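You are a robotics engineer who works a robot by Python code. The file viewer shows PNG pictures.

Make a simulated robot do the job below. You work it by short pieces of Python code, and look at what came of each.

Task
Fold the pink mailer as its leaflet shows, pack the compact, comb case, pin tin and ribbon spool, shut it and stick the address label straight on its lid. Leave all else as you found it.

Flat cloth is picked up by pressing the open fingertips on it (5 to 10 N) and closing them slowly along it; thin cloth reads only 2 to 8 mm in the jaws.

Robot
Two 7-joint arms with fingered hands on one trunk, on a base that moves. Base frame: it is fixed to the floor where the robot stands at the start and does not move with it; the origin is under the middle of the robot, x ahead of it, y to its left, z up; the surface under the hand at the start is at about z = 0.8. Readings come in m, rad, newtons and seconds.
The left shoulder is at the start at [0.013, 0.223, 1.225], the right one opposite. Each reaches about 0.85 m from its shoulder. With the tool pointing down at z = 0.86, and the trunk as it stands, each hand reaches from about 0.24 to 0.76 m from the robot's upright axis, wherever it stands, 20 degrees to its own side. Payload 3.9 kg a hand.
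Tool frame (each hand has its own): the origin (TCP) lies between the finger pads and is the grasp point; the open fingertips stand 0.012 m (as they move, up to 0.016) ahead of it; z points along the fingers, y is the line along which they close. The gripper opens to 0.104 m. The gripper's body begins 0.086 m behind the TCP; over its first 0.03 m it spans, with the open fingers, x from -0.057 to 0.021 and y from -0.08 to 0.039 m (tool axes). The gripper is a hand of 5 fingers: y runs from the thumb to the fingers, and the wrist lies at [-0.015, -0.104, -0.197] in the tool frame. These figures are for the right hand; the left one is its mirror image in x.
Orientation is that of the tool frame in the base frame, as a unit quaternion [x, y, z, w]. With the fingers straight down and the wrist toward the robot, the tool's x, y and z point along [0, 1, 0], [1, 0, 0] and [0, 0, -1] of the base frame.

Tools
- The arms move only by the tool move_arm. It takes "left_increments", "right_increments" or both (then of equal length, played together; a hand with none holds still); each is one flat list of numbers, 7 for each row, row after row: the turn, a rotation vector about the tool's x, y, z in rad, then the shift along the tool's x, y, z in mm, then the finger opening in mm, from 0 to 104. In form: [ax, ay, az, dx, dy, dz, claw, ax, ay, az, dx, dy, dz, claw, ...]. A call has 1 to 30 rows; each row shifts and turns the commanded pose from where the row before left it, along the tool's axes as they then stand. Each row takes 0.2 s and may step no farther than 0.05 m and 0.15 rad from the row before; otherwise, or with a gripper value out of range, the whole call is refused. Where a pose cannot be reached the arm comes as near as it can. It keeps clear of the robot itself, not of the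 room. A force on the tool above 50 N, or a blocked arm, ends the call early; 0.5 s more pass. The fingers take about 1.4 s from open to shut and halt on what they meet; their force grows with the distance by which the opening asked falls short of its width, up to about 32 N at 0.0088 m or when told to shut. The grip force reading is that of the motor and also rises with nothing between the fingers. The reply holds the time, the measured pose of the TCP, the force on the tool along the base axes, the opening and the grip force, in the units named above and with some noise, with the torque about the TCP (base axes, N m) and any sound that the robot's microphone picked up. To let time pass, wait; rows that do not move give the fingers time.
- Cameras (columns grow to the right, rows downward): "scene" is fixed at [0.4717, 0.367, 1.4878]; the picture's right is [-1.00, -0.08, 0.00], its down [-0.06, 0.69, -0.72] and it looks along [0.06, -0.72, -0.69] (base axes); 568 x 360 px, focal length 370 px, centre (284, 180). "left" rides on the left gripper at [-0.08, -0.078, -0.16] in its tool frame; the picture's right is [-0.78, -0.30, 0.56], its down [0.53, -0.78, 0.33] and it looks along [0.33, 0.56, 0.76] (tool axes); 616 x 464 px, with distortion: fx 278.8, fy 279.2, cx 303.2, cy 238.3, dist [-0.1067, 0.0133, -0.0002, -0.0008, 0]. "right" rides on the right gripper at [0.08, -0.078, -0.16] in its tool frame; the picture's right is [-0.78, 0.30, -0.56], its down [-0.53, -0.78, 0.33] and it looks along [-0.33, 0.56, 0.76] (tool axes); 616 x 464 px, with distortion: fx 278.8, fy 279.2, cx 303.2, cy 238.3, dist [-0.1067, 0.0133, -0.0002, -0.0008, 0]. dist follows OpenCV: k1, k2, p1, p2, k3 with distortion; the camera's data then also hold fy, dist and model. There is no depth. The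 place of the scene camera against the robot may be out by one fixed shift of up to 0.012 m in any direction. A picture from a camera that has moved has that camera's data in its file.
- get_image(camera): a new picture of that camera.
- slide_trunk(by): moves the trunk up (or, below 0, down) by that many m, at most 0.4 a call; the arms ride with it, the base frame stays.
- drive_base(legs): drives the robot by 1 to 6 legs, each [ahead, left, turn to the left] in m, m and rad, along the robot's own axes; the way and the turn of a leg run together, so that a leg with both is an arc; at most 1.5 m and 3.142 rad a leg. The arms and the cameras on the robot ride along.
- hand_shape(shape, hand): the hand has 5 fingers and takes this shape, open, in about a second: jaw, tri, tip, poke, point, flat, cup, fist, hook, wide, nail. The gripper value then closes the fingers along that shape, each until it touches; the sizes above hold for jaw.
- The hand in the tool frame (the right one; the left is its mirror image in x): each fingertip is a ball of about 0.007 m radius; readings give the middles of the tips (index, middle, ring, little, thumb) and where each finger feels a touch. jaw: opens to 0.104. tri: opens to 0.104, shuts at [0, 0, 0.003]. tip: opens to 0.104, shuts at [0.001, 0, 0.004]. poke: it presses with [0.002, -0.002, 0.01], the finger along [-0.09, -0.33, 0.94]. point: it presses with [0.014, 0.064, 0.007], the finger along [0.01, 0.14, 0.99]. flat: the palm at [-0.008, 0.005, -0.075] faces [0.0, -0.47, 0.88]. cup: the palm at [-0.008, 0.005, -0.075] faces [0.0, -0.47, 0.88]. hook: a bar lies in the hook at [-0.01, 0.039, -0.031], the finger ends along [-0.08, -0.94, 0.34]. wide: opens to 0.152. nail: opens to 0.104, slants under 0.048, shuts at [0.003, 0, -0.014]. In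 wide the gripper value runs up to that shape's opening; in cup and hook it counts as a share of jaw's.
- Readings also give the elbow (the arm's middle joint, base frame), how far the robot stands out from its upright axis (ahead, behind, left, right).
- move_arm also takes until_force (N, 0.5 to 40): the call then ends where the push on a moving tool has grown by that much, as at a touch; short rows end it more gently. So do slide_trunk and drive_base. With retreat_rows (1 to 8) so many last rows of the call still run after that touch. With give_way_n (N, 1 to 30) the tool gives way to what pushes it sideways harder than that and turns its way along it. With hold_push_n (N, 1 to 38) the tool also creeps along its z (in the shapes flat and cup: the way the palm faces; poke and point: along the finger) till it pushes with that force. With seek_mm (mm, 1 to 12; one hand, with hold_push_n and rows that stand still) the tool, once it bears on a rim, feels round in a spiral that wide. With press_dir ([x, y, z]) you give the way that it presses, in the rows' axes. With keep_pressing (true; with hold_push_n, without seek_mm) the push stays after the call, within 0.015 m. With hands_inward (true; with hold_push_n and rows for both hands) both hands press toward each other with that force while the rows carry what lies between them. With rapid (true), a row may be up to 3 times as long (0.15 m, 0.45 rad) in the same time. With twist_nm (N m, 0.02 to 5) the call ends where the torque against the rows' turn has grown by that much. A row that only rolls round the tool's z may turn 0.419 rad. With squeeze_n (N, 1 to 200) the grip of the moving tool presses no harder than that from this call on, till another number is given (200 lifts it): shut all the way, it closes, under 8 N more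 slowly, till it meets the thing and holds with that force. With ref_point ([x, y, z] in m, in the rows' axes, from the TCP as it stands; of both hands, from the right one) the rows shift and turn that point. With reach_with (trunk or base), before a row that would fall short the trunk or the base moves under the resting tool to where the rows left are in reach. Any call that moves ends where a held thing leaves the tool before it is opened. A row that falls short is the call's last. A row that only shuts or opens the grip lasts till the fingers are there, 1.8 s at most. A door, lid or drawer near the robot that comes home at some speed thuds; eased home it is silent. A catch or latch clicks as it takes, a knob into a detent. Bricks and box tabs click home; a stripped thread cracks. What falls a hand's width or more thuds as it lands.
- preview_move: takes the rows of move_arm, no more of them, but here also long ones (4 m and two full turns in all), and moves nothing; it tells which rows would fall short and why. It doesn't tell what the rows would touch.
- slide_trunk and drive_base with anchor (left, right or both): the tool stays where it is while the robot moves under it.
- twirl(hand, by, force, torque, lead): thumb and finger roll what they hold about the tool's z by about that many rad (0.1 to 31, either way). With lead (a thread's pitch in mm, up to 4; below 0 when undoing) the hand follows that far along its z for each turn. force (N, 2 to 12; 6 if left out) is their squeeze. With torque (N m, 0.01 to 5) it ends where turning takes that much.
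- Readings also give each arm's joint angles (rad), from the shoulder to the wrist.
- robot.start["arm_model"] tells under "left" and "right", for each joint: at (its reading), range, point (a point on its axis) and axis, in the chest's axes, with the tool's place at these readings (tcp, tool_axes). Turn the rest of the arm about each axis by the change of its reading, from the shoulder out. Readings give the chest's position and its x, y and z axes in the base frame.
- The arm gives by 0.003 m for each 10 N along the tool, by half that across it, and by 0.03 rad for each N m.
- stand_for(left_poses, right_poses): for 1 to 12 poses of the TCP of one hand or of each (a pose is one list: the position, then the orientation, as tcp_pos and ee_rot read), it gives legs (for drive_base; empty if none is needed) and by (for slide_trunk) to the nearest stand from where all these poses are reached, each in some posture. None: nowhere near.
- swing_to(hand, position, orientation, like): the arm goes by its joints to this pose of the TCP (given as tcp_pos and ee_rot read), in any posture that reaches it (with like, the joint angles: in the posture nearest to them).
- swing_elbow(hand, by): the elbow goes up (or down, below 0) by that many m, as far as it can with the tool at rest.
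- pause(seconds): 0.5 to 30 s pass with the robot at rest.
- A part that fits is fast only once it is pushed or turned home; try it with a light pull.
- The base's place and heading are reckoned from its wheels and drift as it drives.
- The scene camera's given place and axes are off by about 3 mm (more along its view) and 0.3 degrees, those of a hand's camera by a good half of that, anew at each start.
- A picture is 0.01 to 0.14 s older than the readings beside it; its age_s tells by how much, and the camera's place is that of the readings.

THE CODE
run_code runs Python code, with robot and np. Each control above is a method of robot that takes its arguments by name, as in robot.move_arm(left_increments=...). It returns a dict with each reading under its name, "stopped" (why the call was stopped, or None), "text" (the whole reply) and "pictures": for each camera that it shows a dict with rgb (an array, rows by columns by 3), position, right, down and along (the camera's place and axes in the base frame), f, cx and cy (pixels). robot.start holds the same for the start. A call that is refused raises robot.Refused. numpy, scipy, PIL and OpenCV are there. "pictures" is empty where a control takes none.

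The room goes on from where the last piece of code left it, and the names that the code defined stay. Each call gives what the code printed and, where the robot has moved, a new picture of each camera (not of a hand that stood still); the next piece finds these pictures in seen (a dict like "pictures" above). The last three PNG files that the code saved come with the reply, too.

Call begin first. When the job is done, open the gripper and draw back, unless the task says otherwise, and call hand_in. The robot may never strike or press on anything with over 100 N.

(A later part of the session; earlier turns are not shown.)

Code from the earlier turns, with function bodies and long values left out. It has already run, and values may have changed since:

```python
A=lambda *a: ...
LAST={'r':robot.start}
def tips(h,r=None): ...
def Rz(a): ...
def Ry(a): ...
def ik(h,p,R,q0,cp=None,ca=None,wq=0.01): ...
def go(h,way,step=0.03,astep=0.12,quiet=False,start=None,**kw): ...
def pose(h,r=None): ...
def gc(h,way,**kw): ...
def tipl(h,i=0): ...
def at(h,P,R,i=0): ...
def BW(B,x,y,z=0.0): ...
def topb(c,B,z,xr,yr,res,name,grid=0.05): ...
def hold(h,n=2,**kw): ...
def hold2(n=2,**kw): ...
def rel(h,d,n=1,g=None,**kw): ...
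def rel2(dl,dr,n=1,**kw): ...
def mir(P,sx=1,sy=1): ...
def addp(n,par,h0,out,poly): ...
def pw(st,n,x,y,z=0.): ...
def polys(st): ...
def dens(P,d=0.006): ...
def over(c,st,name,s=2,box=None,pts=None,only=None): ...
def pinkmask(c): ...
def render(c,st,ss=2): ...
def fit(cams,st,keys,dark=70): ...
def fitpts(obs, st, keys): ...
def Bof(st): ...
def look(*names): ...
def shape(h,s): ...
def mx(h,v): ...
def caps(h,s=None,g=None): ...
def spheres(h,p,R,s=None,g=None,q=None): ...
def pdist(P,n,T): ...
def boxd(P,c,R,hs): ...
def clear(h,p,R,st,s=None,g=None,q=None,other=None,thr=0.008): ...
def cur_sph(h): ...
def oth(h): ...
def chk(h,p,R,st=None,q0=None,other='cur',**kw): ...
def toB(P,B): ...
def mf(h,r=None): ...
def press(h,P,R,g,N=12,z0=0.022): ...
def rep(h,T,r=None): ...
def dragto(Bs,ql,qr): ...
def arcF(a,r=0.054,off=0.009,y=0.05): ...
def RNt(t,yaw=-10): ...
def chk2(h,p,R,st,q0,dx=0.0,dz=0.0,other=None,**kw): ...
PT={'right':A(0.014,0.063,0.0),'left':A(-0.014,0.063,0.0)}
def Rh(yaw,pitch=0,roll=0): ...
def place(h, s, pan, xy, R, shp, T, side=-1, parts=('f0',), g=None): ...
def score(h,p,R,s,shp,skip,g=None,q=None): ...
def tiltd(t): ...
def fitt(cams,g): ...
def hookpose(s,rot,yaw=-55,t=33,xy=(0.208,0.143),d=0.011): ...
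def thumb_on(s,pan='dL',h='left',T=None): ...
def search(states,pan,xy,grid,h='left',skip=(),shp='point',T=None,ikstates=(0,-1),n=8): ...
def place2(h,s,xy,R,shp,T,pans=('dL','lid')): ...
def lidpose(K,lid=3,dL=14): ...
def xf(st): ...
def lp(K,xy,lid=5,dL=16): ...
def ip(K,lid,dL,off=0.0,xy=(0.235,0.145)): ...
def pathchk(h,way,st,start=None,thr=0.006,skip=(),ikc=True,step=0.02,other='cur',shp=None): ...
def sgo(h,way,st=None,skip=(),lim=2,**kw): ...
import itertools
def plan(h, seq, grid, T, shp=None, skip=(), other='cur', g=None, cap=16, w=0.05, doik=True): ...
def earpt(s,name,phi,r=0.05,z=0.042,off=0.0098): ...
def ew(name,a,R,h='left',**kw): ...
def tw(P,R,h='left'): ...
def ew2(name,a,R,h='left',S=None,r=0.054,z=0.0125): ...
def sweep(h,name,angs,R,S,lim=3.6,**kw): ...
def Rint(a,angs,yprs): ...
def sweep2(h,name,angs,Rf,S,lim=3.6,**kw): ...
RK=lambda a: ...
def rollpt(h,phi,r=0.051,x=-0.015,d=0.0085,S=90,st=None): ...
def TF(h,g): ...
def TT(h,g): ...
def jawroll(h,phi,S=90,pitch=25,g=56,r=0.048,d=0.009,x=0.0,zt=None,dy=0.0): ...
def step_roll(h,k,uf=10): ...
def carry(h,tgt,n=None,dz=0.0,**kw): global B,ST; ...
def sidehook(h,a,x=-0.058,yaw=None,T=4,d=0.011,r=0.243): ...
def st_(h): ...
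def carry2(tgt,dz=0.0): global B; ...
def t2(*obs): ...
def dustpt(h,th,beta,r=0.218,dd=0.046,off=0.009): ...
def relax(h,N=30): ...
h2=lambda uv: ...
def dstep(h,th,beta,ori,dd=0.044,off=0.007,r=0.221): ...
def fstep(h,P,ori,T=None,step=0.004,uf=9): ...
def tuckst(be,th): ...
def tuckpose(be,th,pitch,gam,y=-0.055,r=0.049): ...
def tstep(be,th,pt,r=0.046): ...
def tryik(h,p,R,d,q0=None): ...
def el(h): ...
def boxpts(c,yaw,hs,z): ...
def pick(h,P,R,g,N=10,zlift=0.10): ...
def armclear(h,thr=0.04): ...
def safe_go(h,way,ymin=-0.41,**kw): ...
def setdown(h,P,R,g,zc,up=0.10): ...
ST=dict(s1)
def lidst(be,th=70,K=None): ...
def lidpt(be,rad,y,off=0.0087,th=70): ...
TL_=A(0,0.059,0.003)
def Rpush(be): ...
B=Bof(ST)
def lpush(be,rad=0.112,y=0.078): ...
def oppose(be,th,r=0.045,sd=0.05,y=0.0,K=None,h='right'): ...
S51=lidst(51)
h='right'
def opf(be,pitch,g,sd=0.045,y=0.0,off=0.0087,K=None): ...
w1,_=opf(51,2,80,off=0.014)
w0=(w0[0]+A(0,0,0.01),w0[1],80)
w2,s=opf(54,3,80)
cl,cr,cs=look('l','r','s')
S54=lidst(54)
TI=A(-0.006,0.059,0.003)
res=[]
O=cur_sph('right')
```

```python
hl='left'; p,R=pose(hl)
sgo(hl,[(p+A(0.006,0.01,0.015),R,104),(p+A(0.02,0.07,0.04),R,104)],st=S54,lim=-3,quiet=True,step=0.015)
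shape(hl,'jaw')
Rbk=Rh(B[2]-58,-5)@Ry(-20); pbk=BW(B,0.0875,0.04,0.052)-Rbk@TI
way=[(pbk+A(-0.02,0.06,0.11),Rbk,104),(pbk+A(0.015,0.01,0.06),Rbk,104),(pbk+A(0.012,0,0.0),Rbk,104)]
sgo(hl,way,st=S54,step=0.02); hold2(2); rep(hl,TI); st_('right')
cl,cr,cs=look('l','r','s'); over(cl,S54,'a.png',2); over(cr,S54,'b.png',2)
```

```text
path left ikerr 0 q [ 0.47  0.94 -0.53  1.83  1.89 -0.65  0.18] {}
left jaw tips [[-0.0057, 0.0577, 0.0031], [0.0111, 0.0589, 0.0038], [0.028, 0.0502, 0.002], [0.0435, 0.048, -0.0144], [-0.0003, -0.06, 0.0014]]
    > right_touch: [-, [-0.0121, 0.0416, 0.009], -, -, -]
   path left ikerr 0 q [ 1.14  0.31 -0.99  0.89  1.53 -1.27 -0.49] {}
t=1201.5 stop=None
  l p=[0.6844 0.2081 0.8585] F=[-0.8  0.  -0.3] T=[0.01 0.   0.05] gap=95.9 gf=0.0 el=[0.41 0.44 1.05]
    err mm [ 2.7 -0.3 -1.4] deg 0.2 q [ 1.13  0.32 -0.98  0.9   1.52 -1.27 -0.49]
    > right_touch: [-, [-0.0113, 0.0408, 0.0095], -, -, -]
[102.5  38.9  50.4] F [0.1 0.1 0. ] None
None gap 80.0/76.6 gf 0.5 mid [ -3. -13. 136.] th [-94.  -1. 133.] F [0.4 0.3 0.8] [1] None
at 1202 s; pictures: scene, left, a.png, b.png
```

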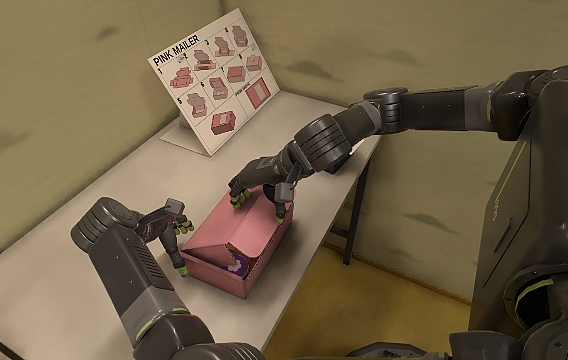

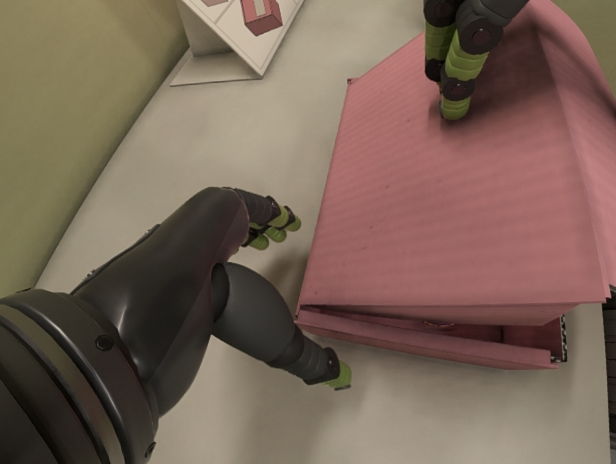

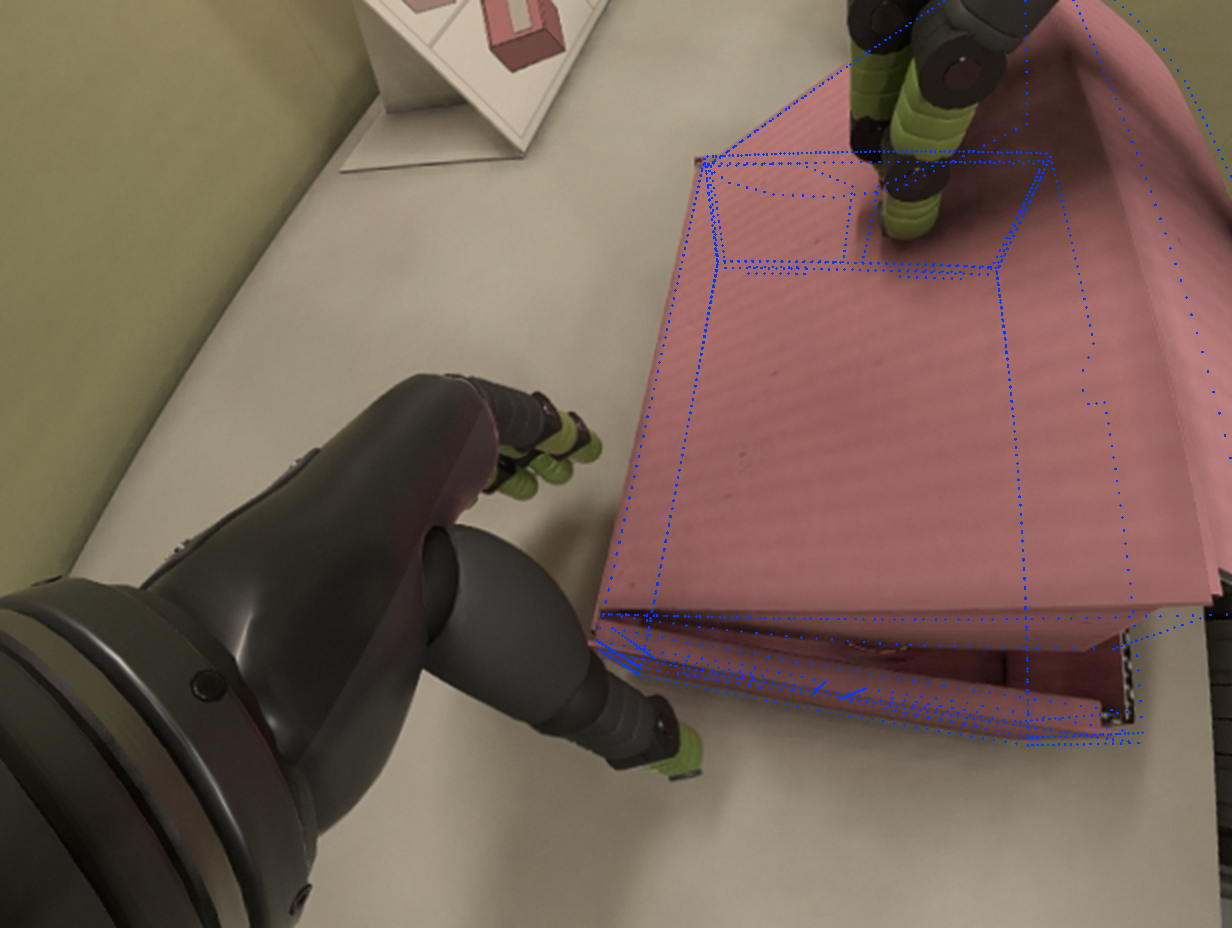

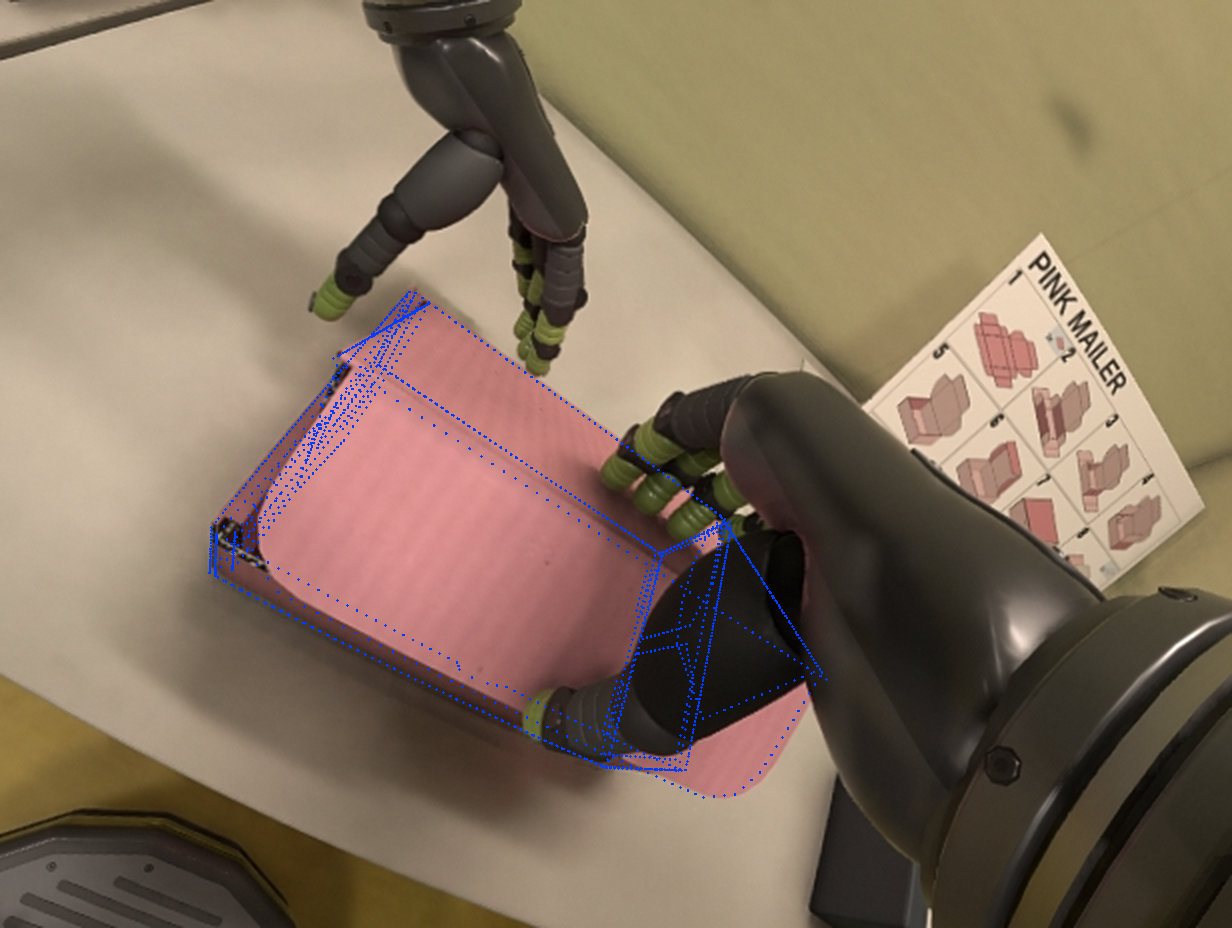

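```python
go(hl,[(BW(B,0.088,0.04,0.052)-Rbk@TI,Rbk,104)],step=0.003,quiet=True,until_force=1.5); print(bool(LAST['r']['stopped'])); hold2(2); rep(hl,TI)
def ostep(be,th,r=0.048,sd=0.045,g=None,uf=10,K=None):
    (p,R,g0),s,pt=oppose(be,th,r,sd,K=K); 
    go('right',[(p,R,g0 if g is None else g,4)],quiet=True,until_force=uf); stp=LAST['r']['stopped']; hold2(3)
    print(be,th,'g %.1f pt %.1f'%(g0,pt),bool(stp),'want th',(toB(p+R@TT('right',g0),B)*1000).round(0),'mid',(toB(p+R@TF('right',g0),B)*1000).round(0)); print('     ',end=''); st_('right'); print('      L',end=''); rep('left',TI); return s
s=ostep(54,76); s=ostep(56,86)
cl,cr,cs=look('l','r','s'); over(cl,s,'a.png',2); over(cr,s,'b.png',2); over(cs,s,'c.png',6,box=(160,160,330,320),only=['tuck','F'])
```

```text
False
[87.  39.7 52.4] F [ 0.2 -0.  -0.1] None
54 76 g 70.0 pt 3.3 False want th [-85.   0. 131.] mid [ -1. -11. 135.]
     None gap 70.0/61.4 gf 0.6 mid [ -4.  -9. 133.] th [-83.   1. 129.] F [ 0.3 -0.4  1. ] [0, 1, 4] None
      L[87.  39.5 52.5] F [-0.1 -0.1 -0. ] None
56 86 g 65.9 pt 10.5 False want th [-82.  -0. 118.] mid [ -3. -11. 132.]
     None gap 65.9/64.5 gf 0.1 mid [ -2. -13. 134.] th [-83.  -1. 121.] F [-1.1  0.6  1.4] [4] None
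      L[86.9 39.7 52.5] F [0.3 0.4 0. ] None
at 1211 s; pictures: scene, right, left, a.png, b.png, c.png
```

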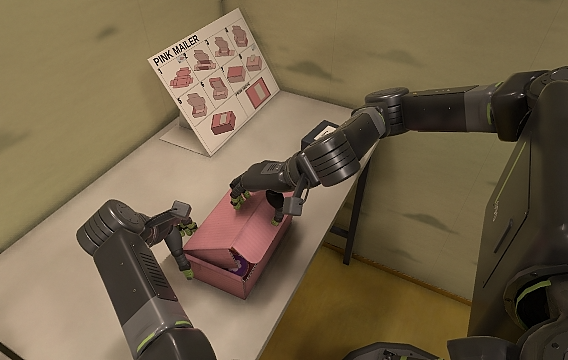

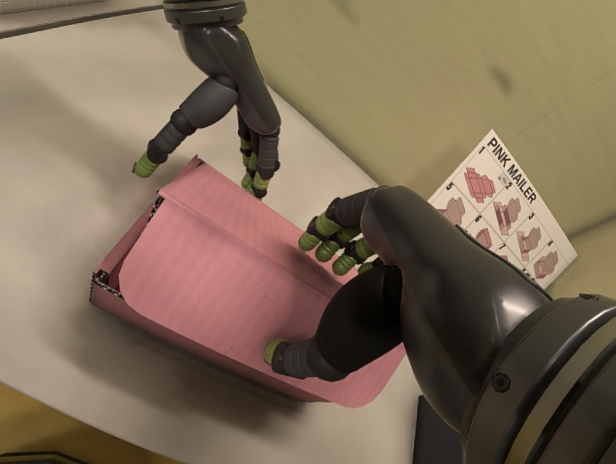

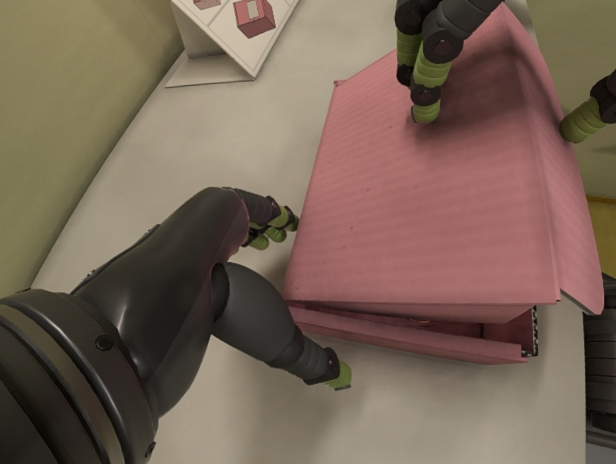

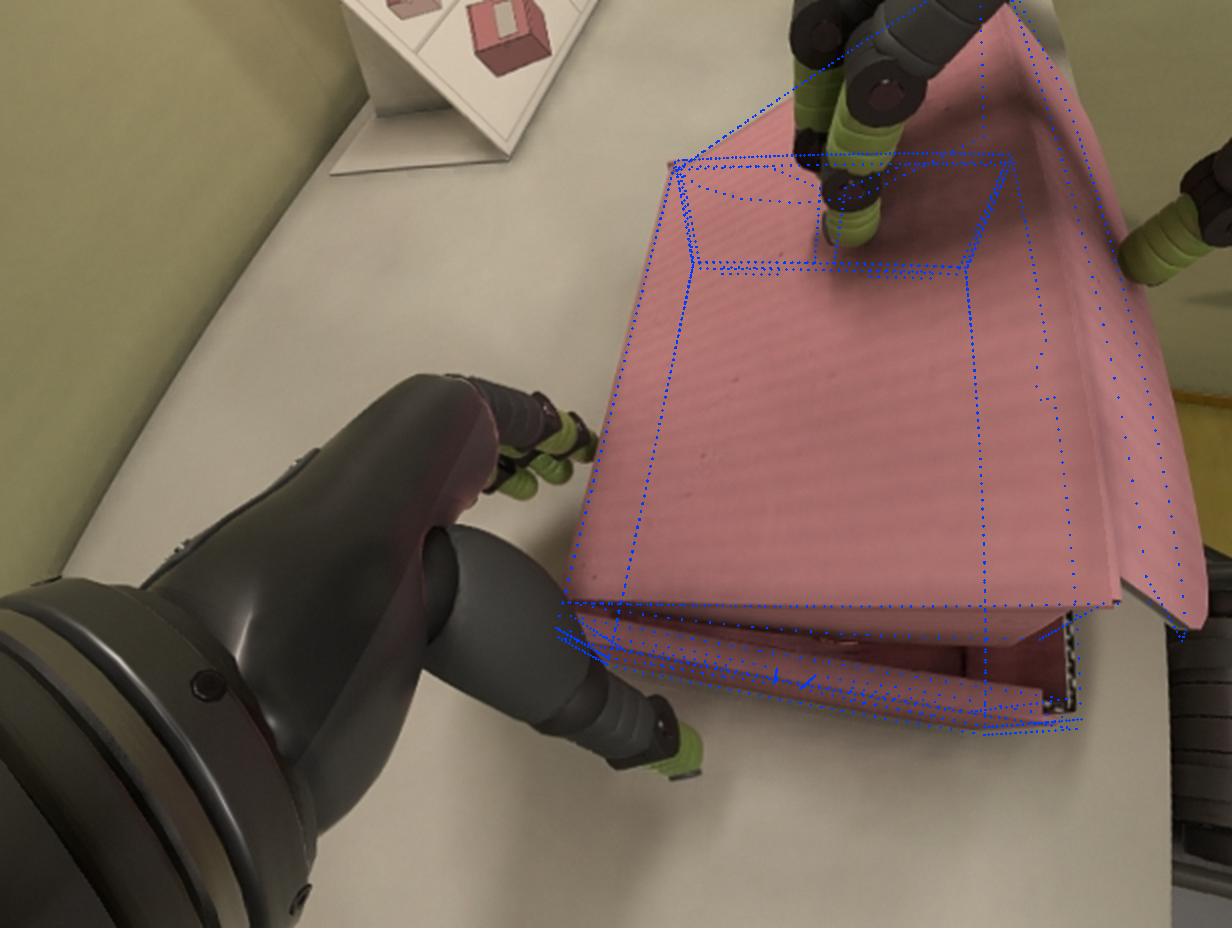

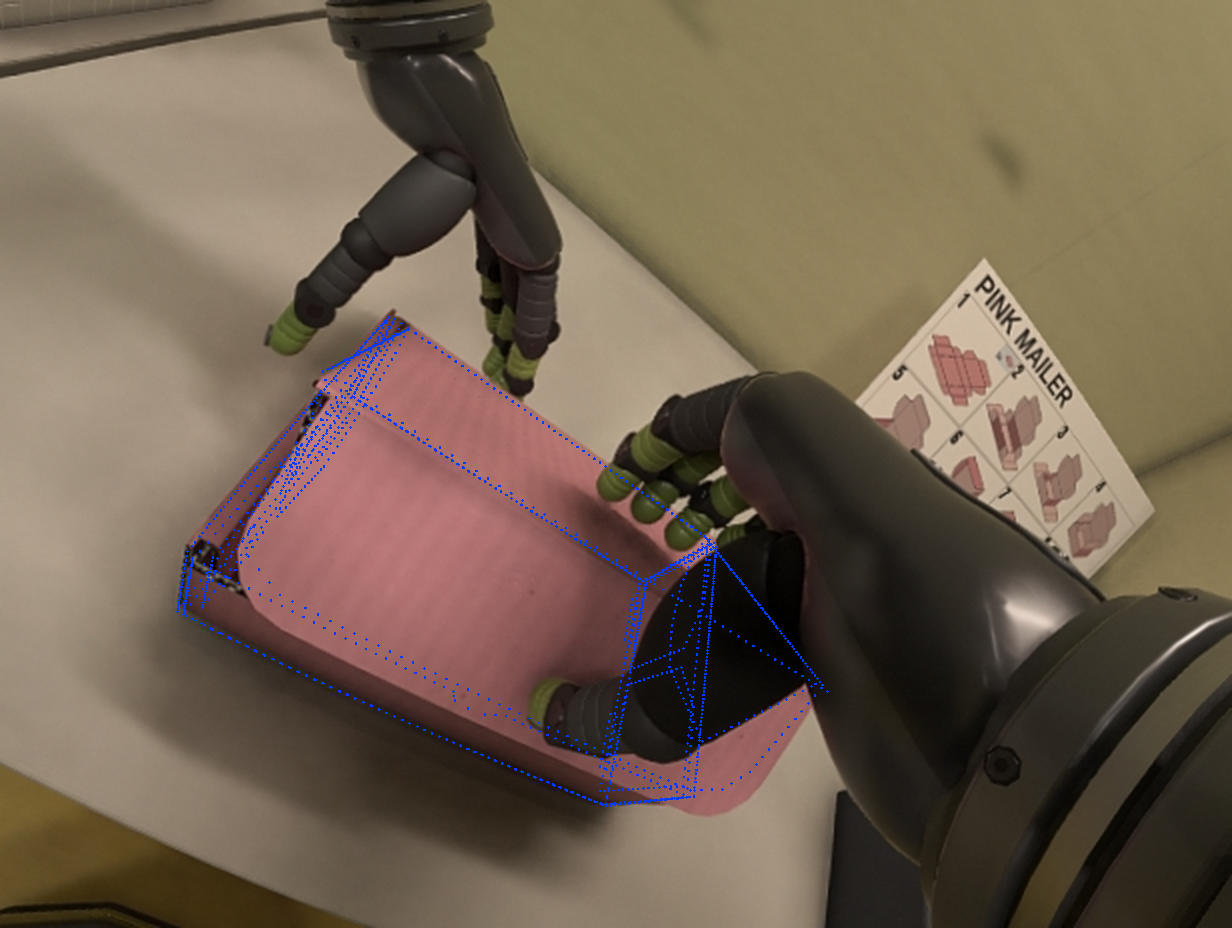

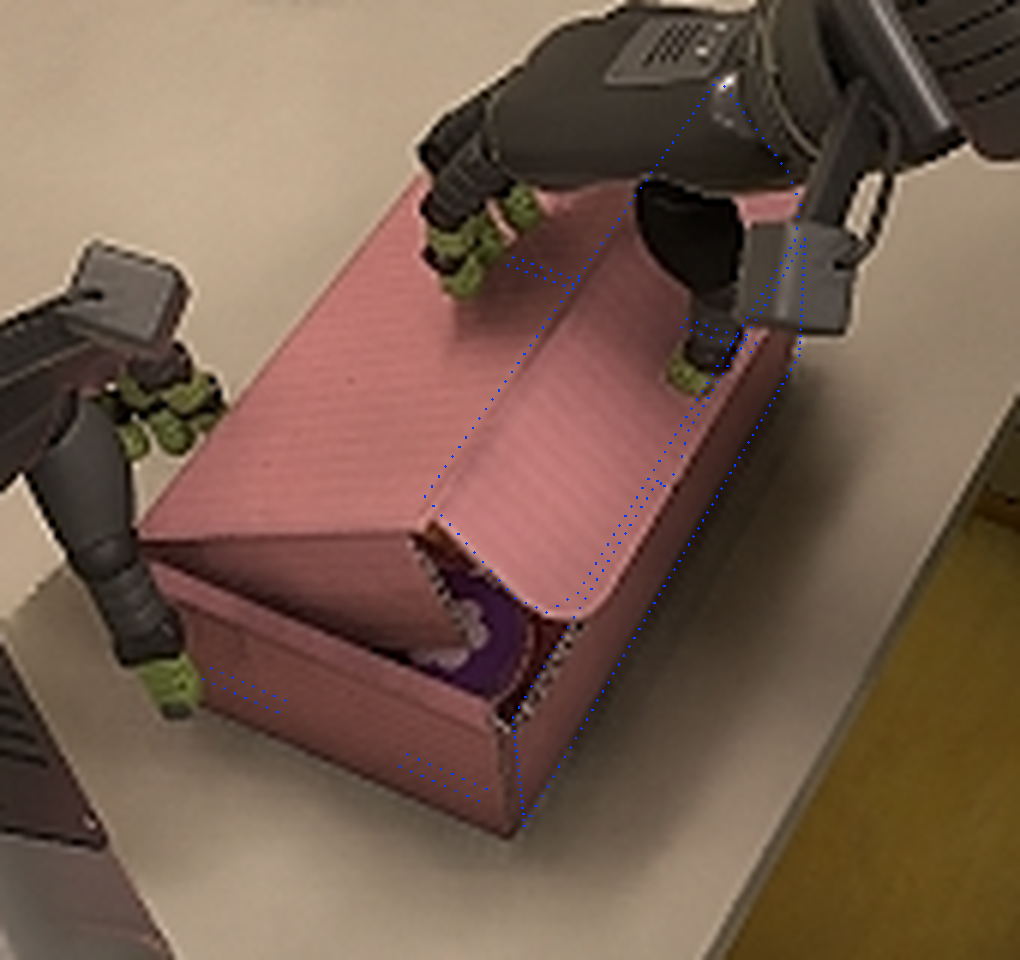

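```python
def view(s):
    global cl,cr,cs
    cl,cr,cs=look('l','r','s'); over(cl,s,'a.png',3,box=(270,0,616,400),only=['tuck','F','lid']); over(cr,s,'b.png',3,box=(60,130,430,440),only=['tuck','F','lid']); over(cs,None,'c.png',6,box=(160,160,330,320))
s=ostep(57,93,r=0.044,g=62); s=ostep(58,100,r=0.044,g=58); view(s)
```

```text
57 93 g 59.9 pt 12.9 False want th [-77.  -0. 115.] mid [ -4. -11. 131.]
     None gap 62.0/62.9 gf 0.1 mid [ -4. -12. 130.] th [-79.  -2. 114.] F [-1.1 -0.   1. ] [4] None
      L[88.1 40.  53.3] F [ 1.8 -0.3  0.1] [(0, [-0.0094, 0.0483, 0.0065])]
58 100 g 56.5 pt 17.4 False want th [-73.  -0. 109.] mid [ -5. -11. 129.]
     None gap 58.0/57.0 gf 0.1 mid [ -5. -11. 129.] th [-75.  -1. 109.] F [-2.6 -0.9  1.5] [4] None
      L[88.1 39.4 52.9] F [2.  0.5 0.4] [(0, [-0.0101, 0.0481, 0.008])]
at 1218 s; pictures: scene, right, a.png, b.png, c.png
```

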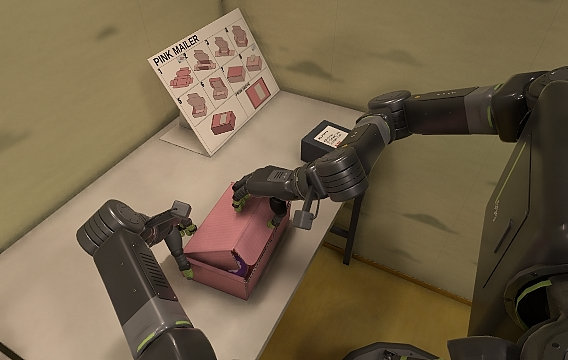

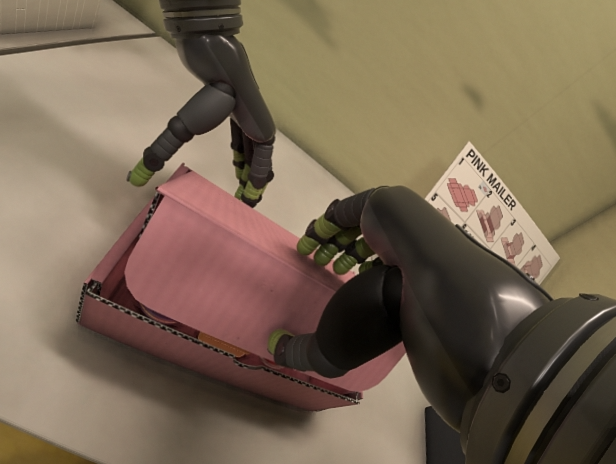

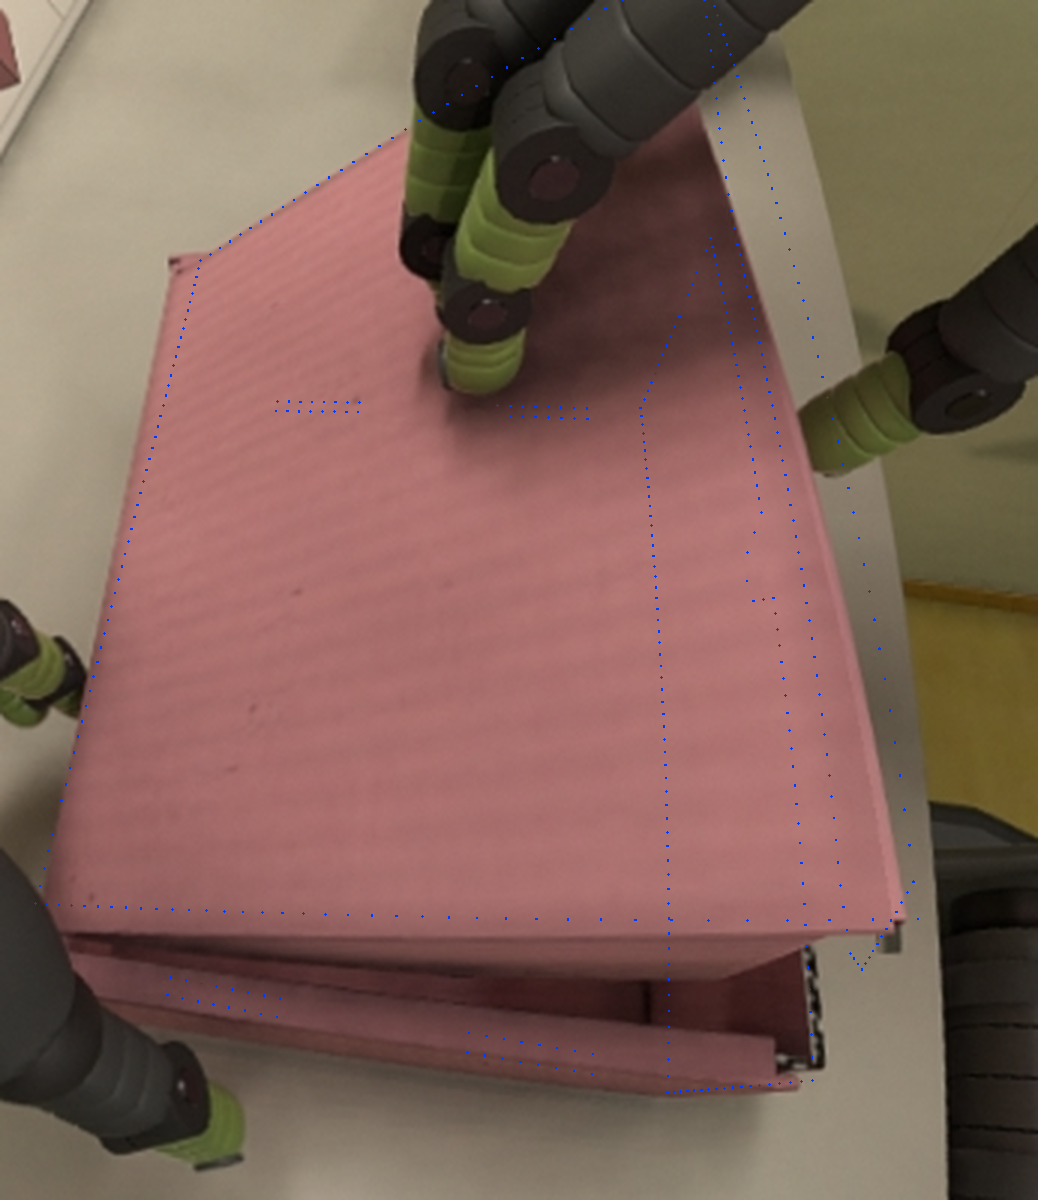

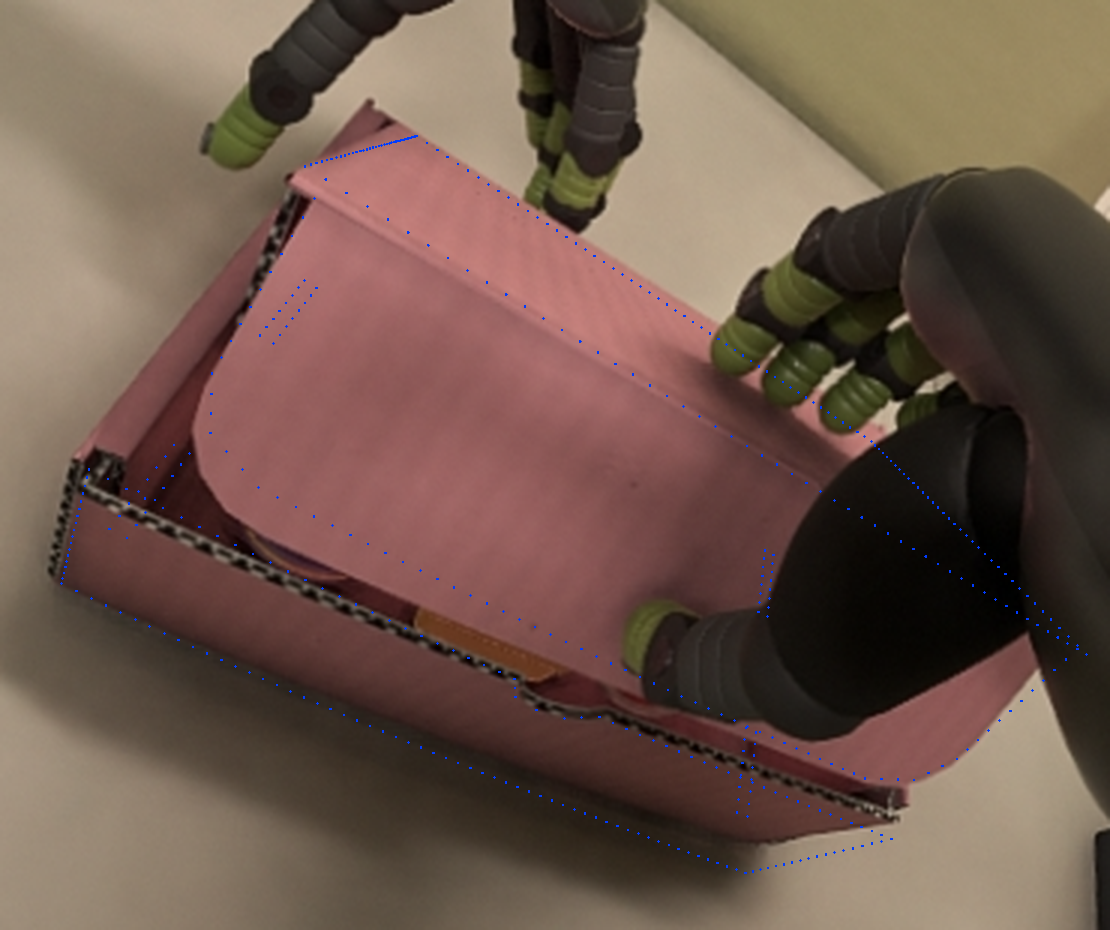

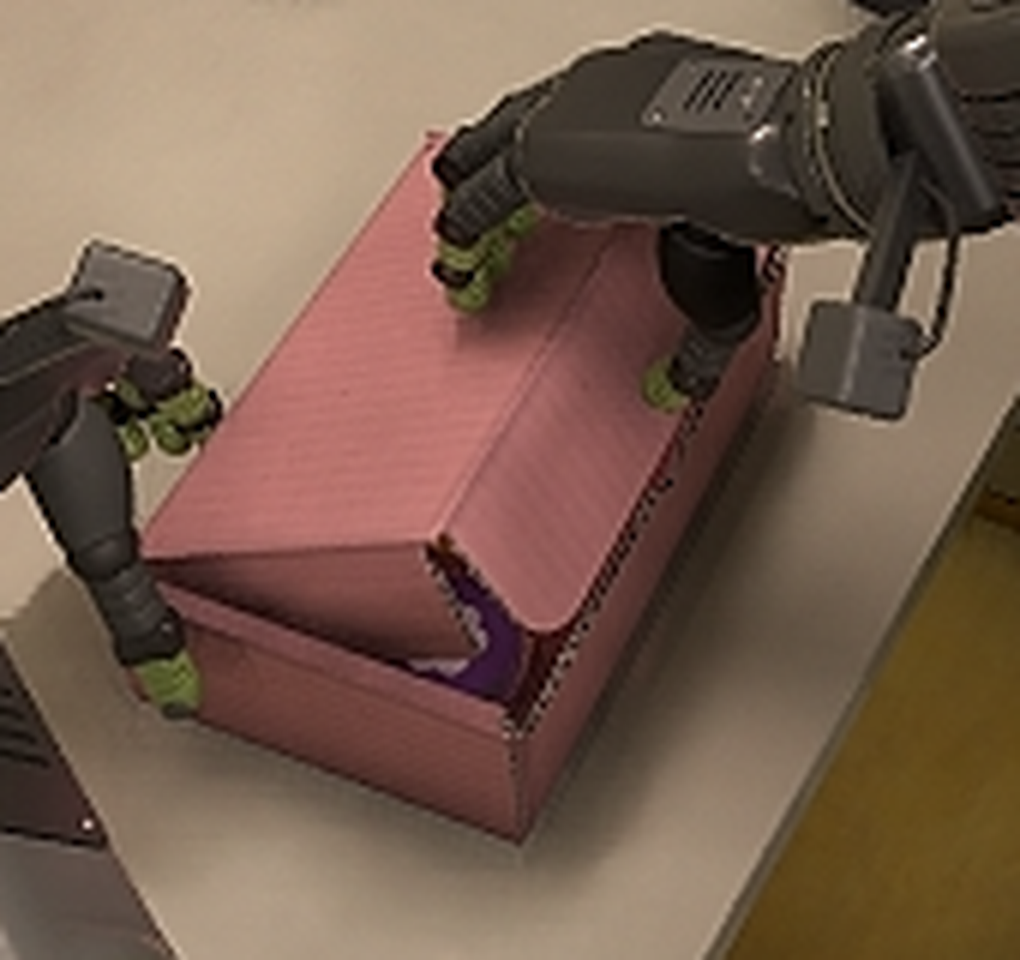

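```python
c3=lambda uv,o:(A(uv)+0.5)/3-0.5+A(o)
oR=(60,130); oL=(270,0)
obs=[(cr,c3((85,485),oR),'F',(-0.143,0.1135)),(cr,c3((897,818),oR),'F',(-0.143,-0.1135)),(cr,c3((62,582),oR),'F',(-0.0745,0.1135)),(cr,c3((765,843),oR),'F',(-0.0745,-0.1135)),
(cr,c3((292,182),oR),'lid',(0.29,0.105)),(cr,c3((370,102),oR),'K',(0.1435,0.1135)),(cr,c3((193,428),oR),'tuck',(0.335,0.101)),(cr,c3((228,517),oR),'tuck',(0.353,0.083)),(cr,c3((905,783),oR),'tuck',(0.353,-0.083)),
(cl,c3((175,260),oL),'K',(0.1435,-0.1135)),(cl,c3((885,930),oL),'lid',(0.29,0.105)),(cl,c3((815,1065),oL),'F',(-0.143,0.1135))]
s2=fitpts(obs,s,['x','y','yaw','F','K','lid','tuck']); print({k:s2[k] for k in ['x','y','yaw','F','K','lid','tuck']},'beta',s2['lid']+s2['K']-90)
B2=Bof(s2); print('tip',toB(pw(s2,'tuck',0.353,0),B2),'Ftop',toB(pw(s2,'F',-0.143,0),B2),'thumb',toB(tips('right')[4],B2))
over(cr,s2,'b.png',3,box=(60,130,430,440),only=['tuck','F','lid']); over(cl,s2,'a.png',3,box=(270,0,616,400),only=['tuck','F','lid'])
```

```text
res px [ 1.1 -1.4 -1.2 -2.9  1.1  1.3 -4.8 -0.8  2.6 -1.4  3.6  1.7 -0.6 -6.8  3.4  6.2 -7.5  4.2 -4.3 -0.6  1.9 -1.5  3.2  2.9]
{'x': 0.6172, 'y': 0.1151, 'yaw': 5.3701, 'F': 87.2388, 'K': 86.8473, 'lid': 62.7785, 'tuck': 82.516} beta 59.6258
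tip [-0.0868 -0.      0.0932] Ftop [-0.0778 -0.      0.0684] thumb [-0.0802  0.0005  0.1089]
at 1218 s; pictures: b.png, a.png
```

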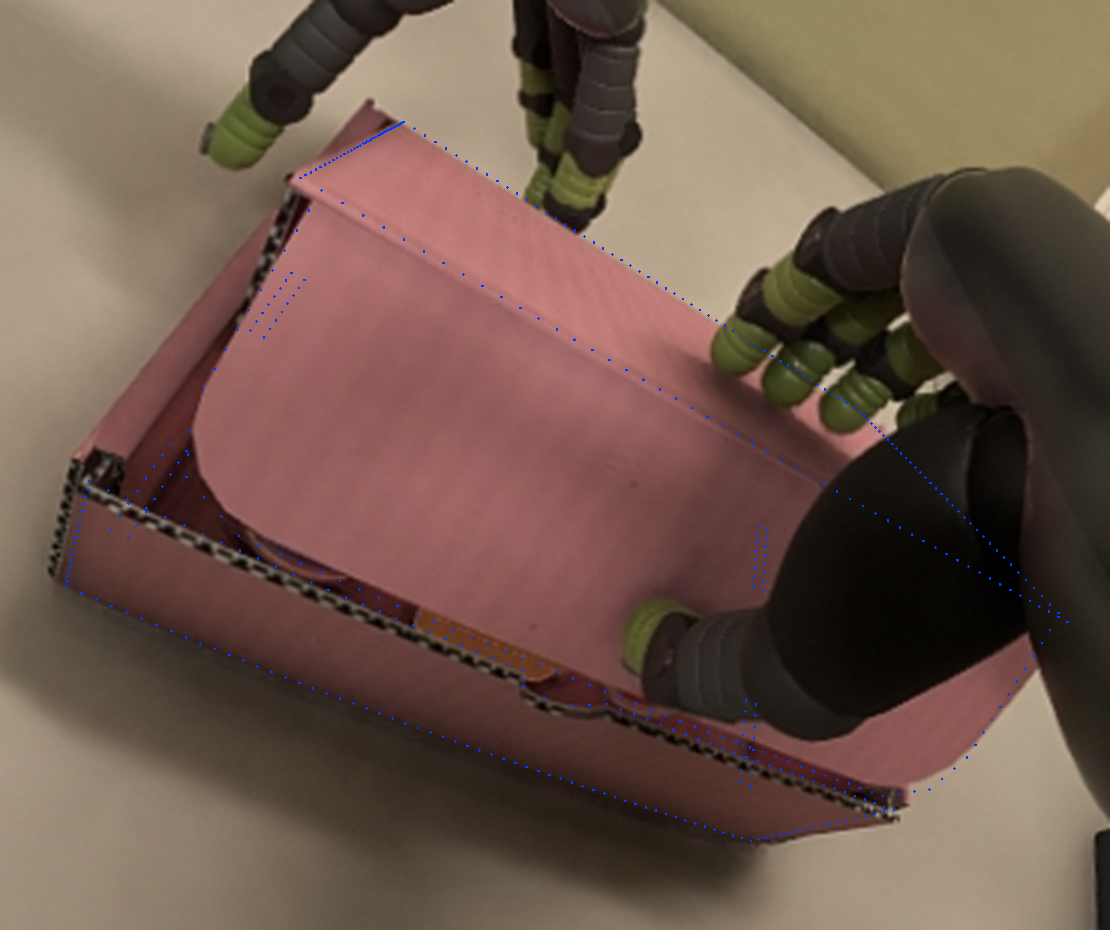

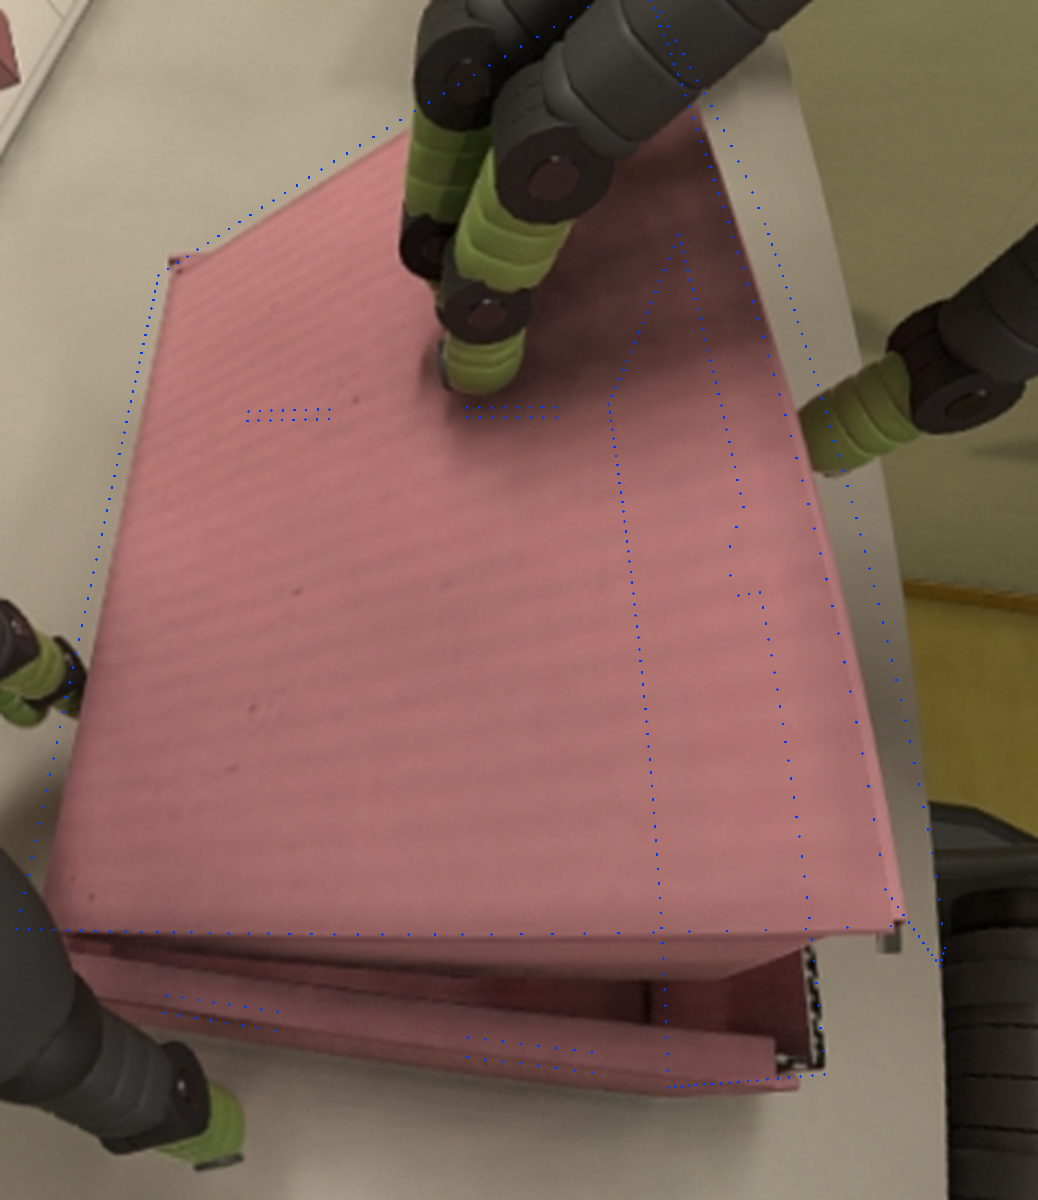

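```python
ST.update(x=0.6155,y=0.115,yaw=5.0,F=88); B=Bof(ST)
def tmove(dx,dz,n=3,uf=8,**kw):
    rel('right',Rz(B[2])@A(dx,0,dz),n,until_force=uf,**kw); stp=LAST['r']['stopped']; hold2(3); print(bool(stp),end=' '); st_('right'); print('      L',end=''); rep('left',TI)
tmove(0.004,-0.001); tmove(0.004,-0.0015)
s=lidst(61,99,K=88); view(s)
```

```text
False None gap 58.0/56.9 gf 0.0 mid [ -5. -11. 128.] th [-76.   2. 108.] F [-2.8 -0.7  1.4] [4] None
      L[86.2 32.2 54.3] F [2.7 0.1 0.4] [(0, [-0.0101, 0.045, 0.0079])]
False None gap 58.0/57.4 gf 0.1 mid [ -2. -12. 126.] th [-72.   3. 105.] F [-1.8  0.4  1.2] [4] None
      L[84.8 33.  53.3] F [ 1.  -0.4 -0. ] [(0, [-0.0114, 0.0577, 0.0038])]
at 1225 s; pictures: scene, right, a.png, b.png, c.png
```

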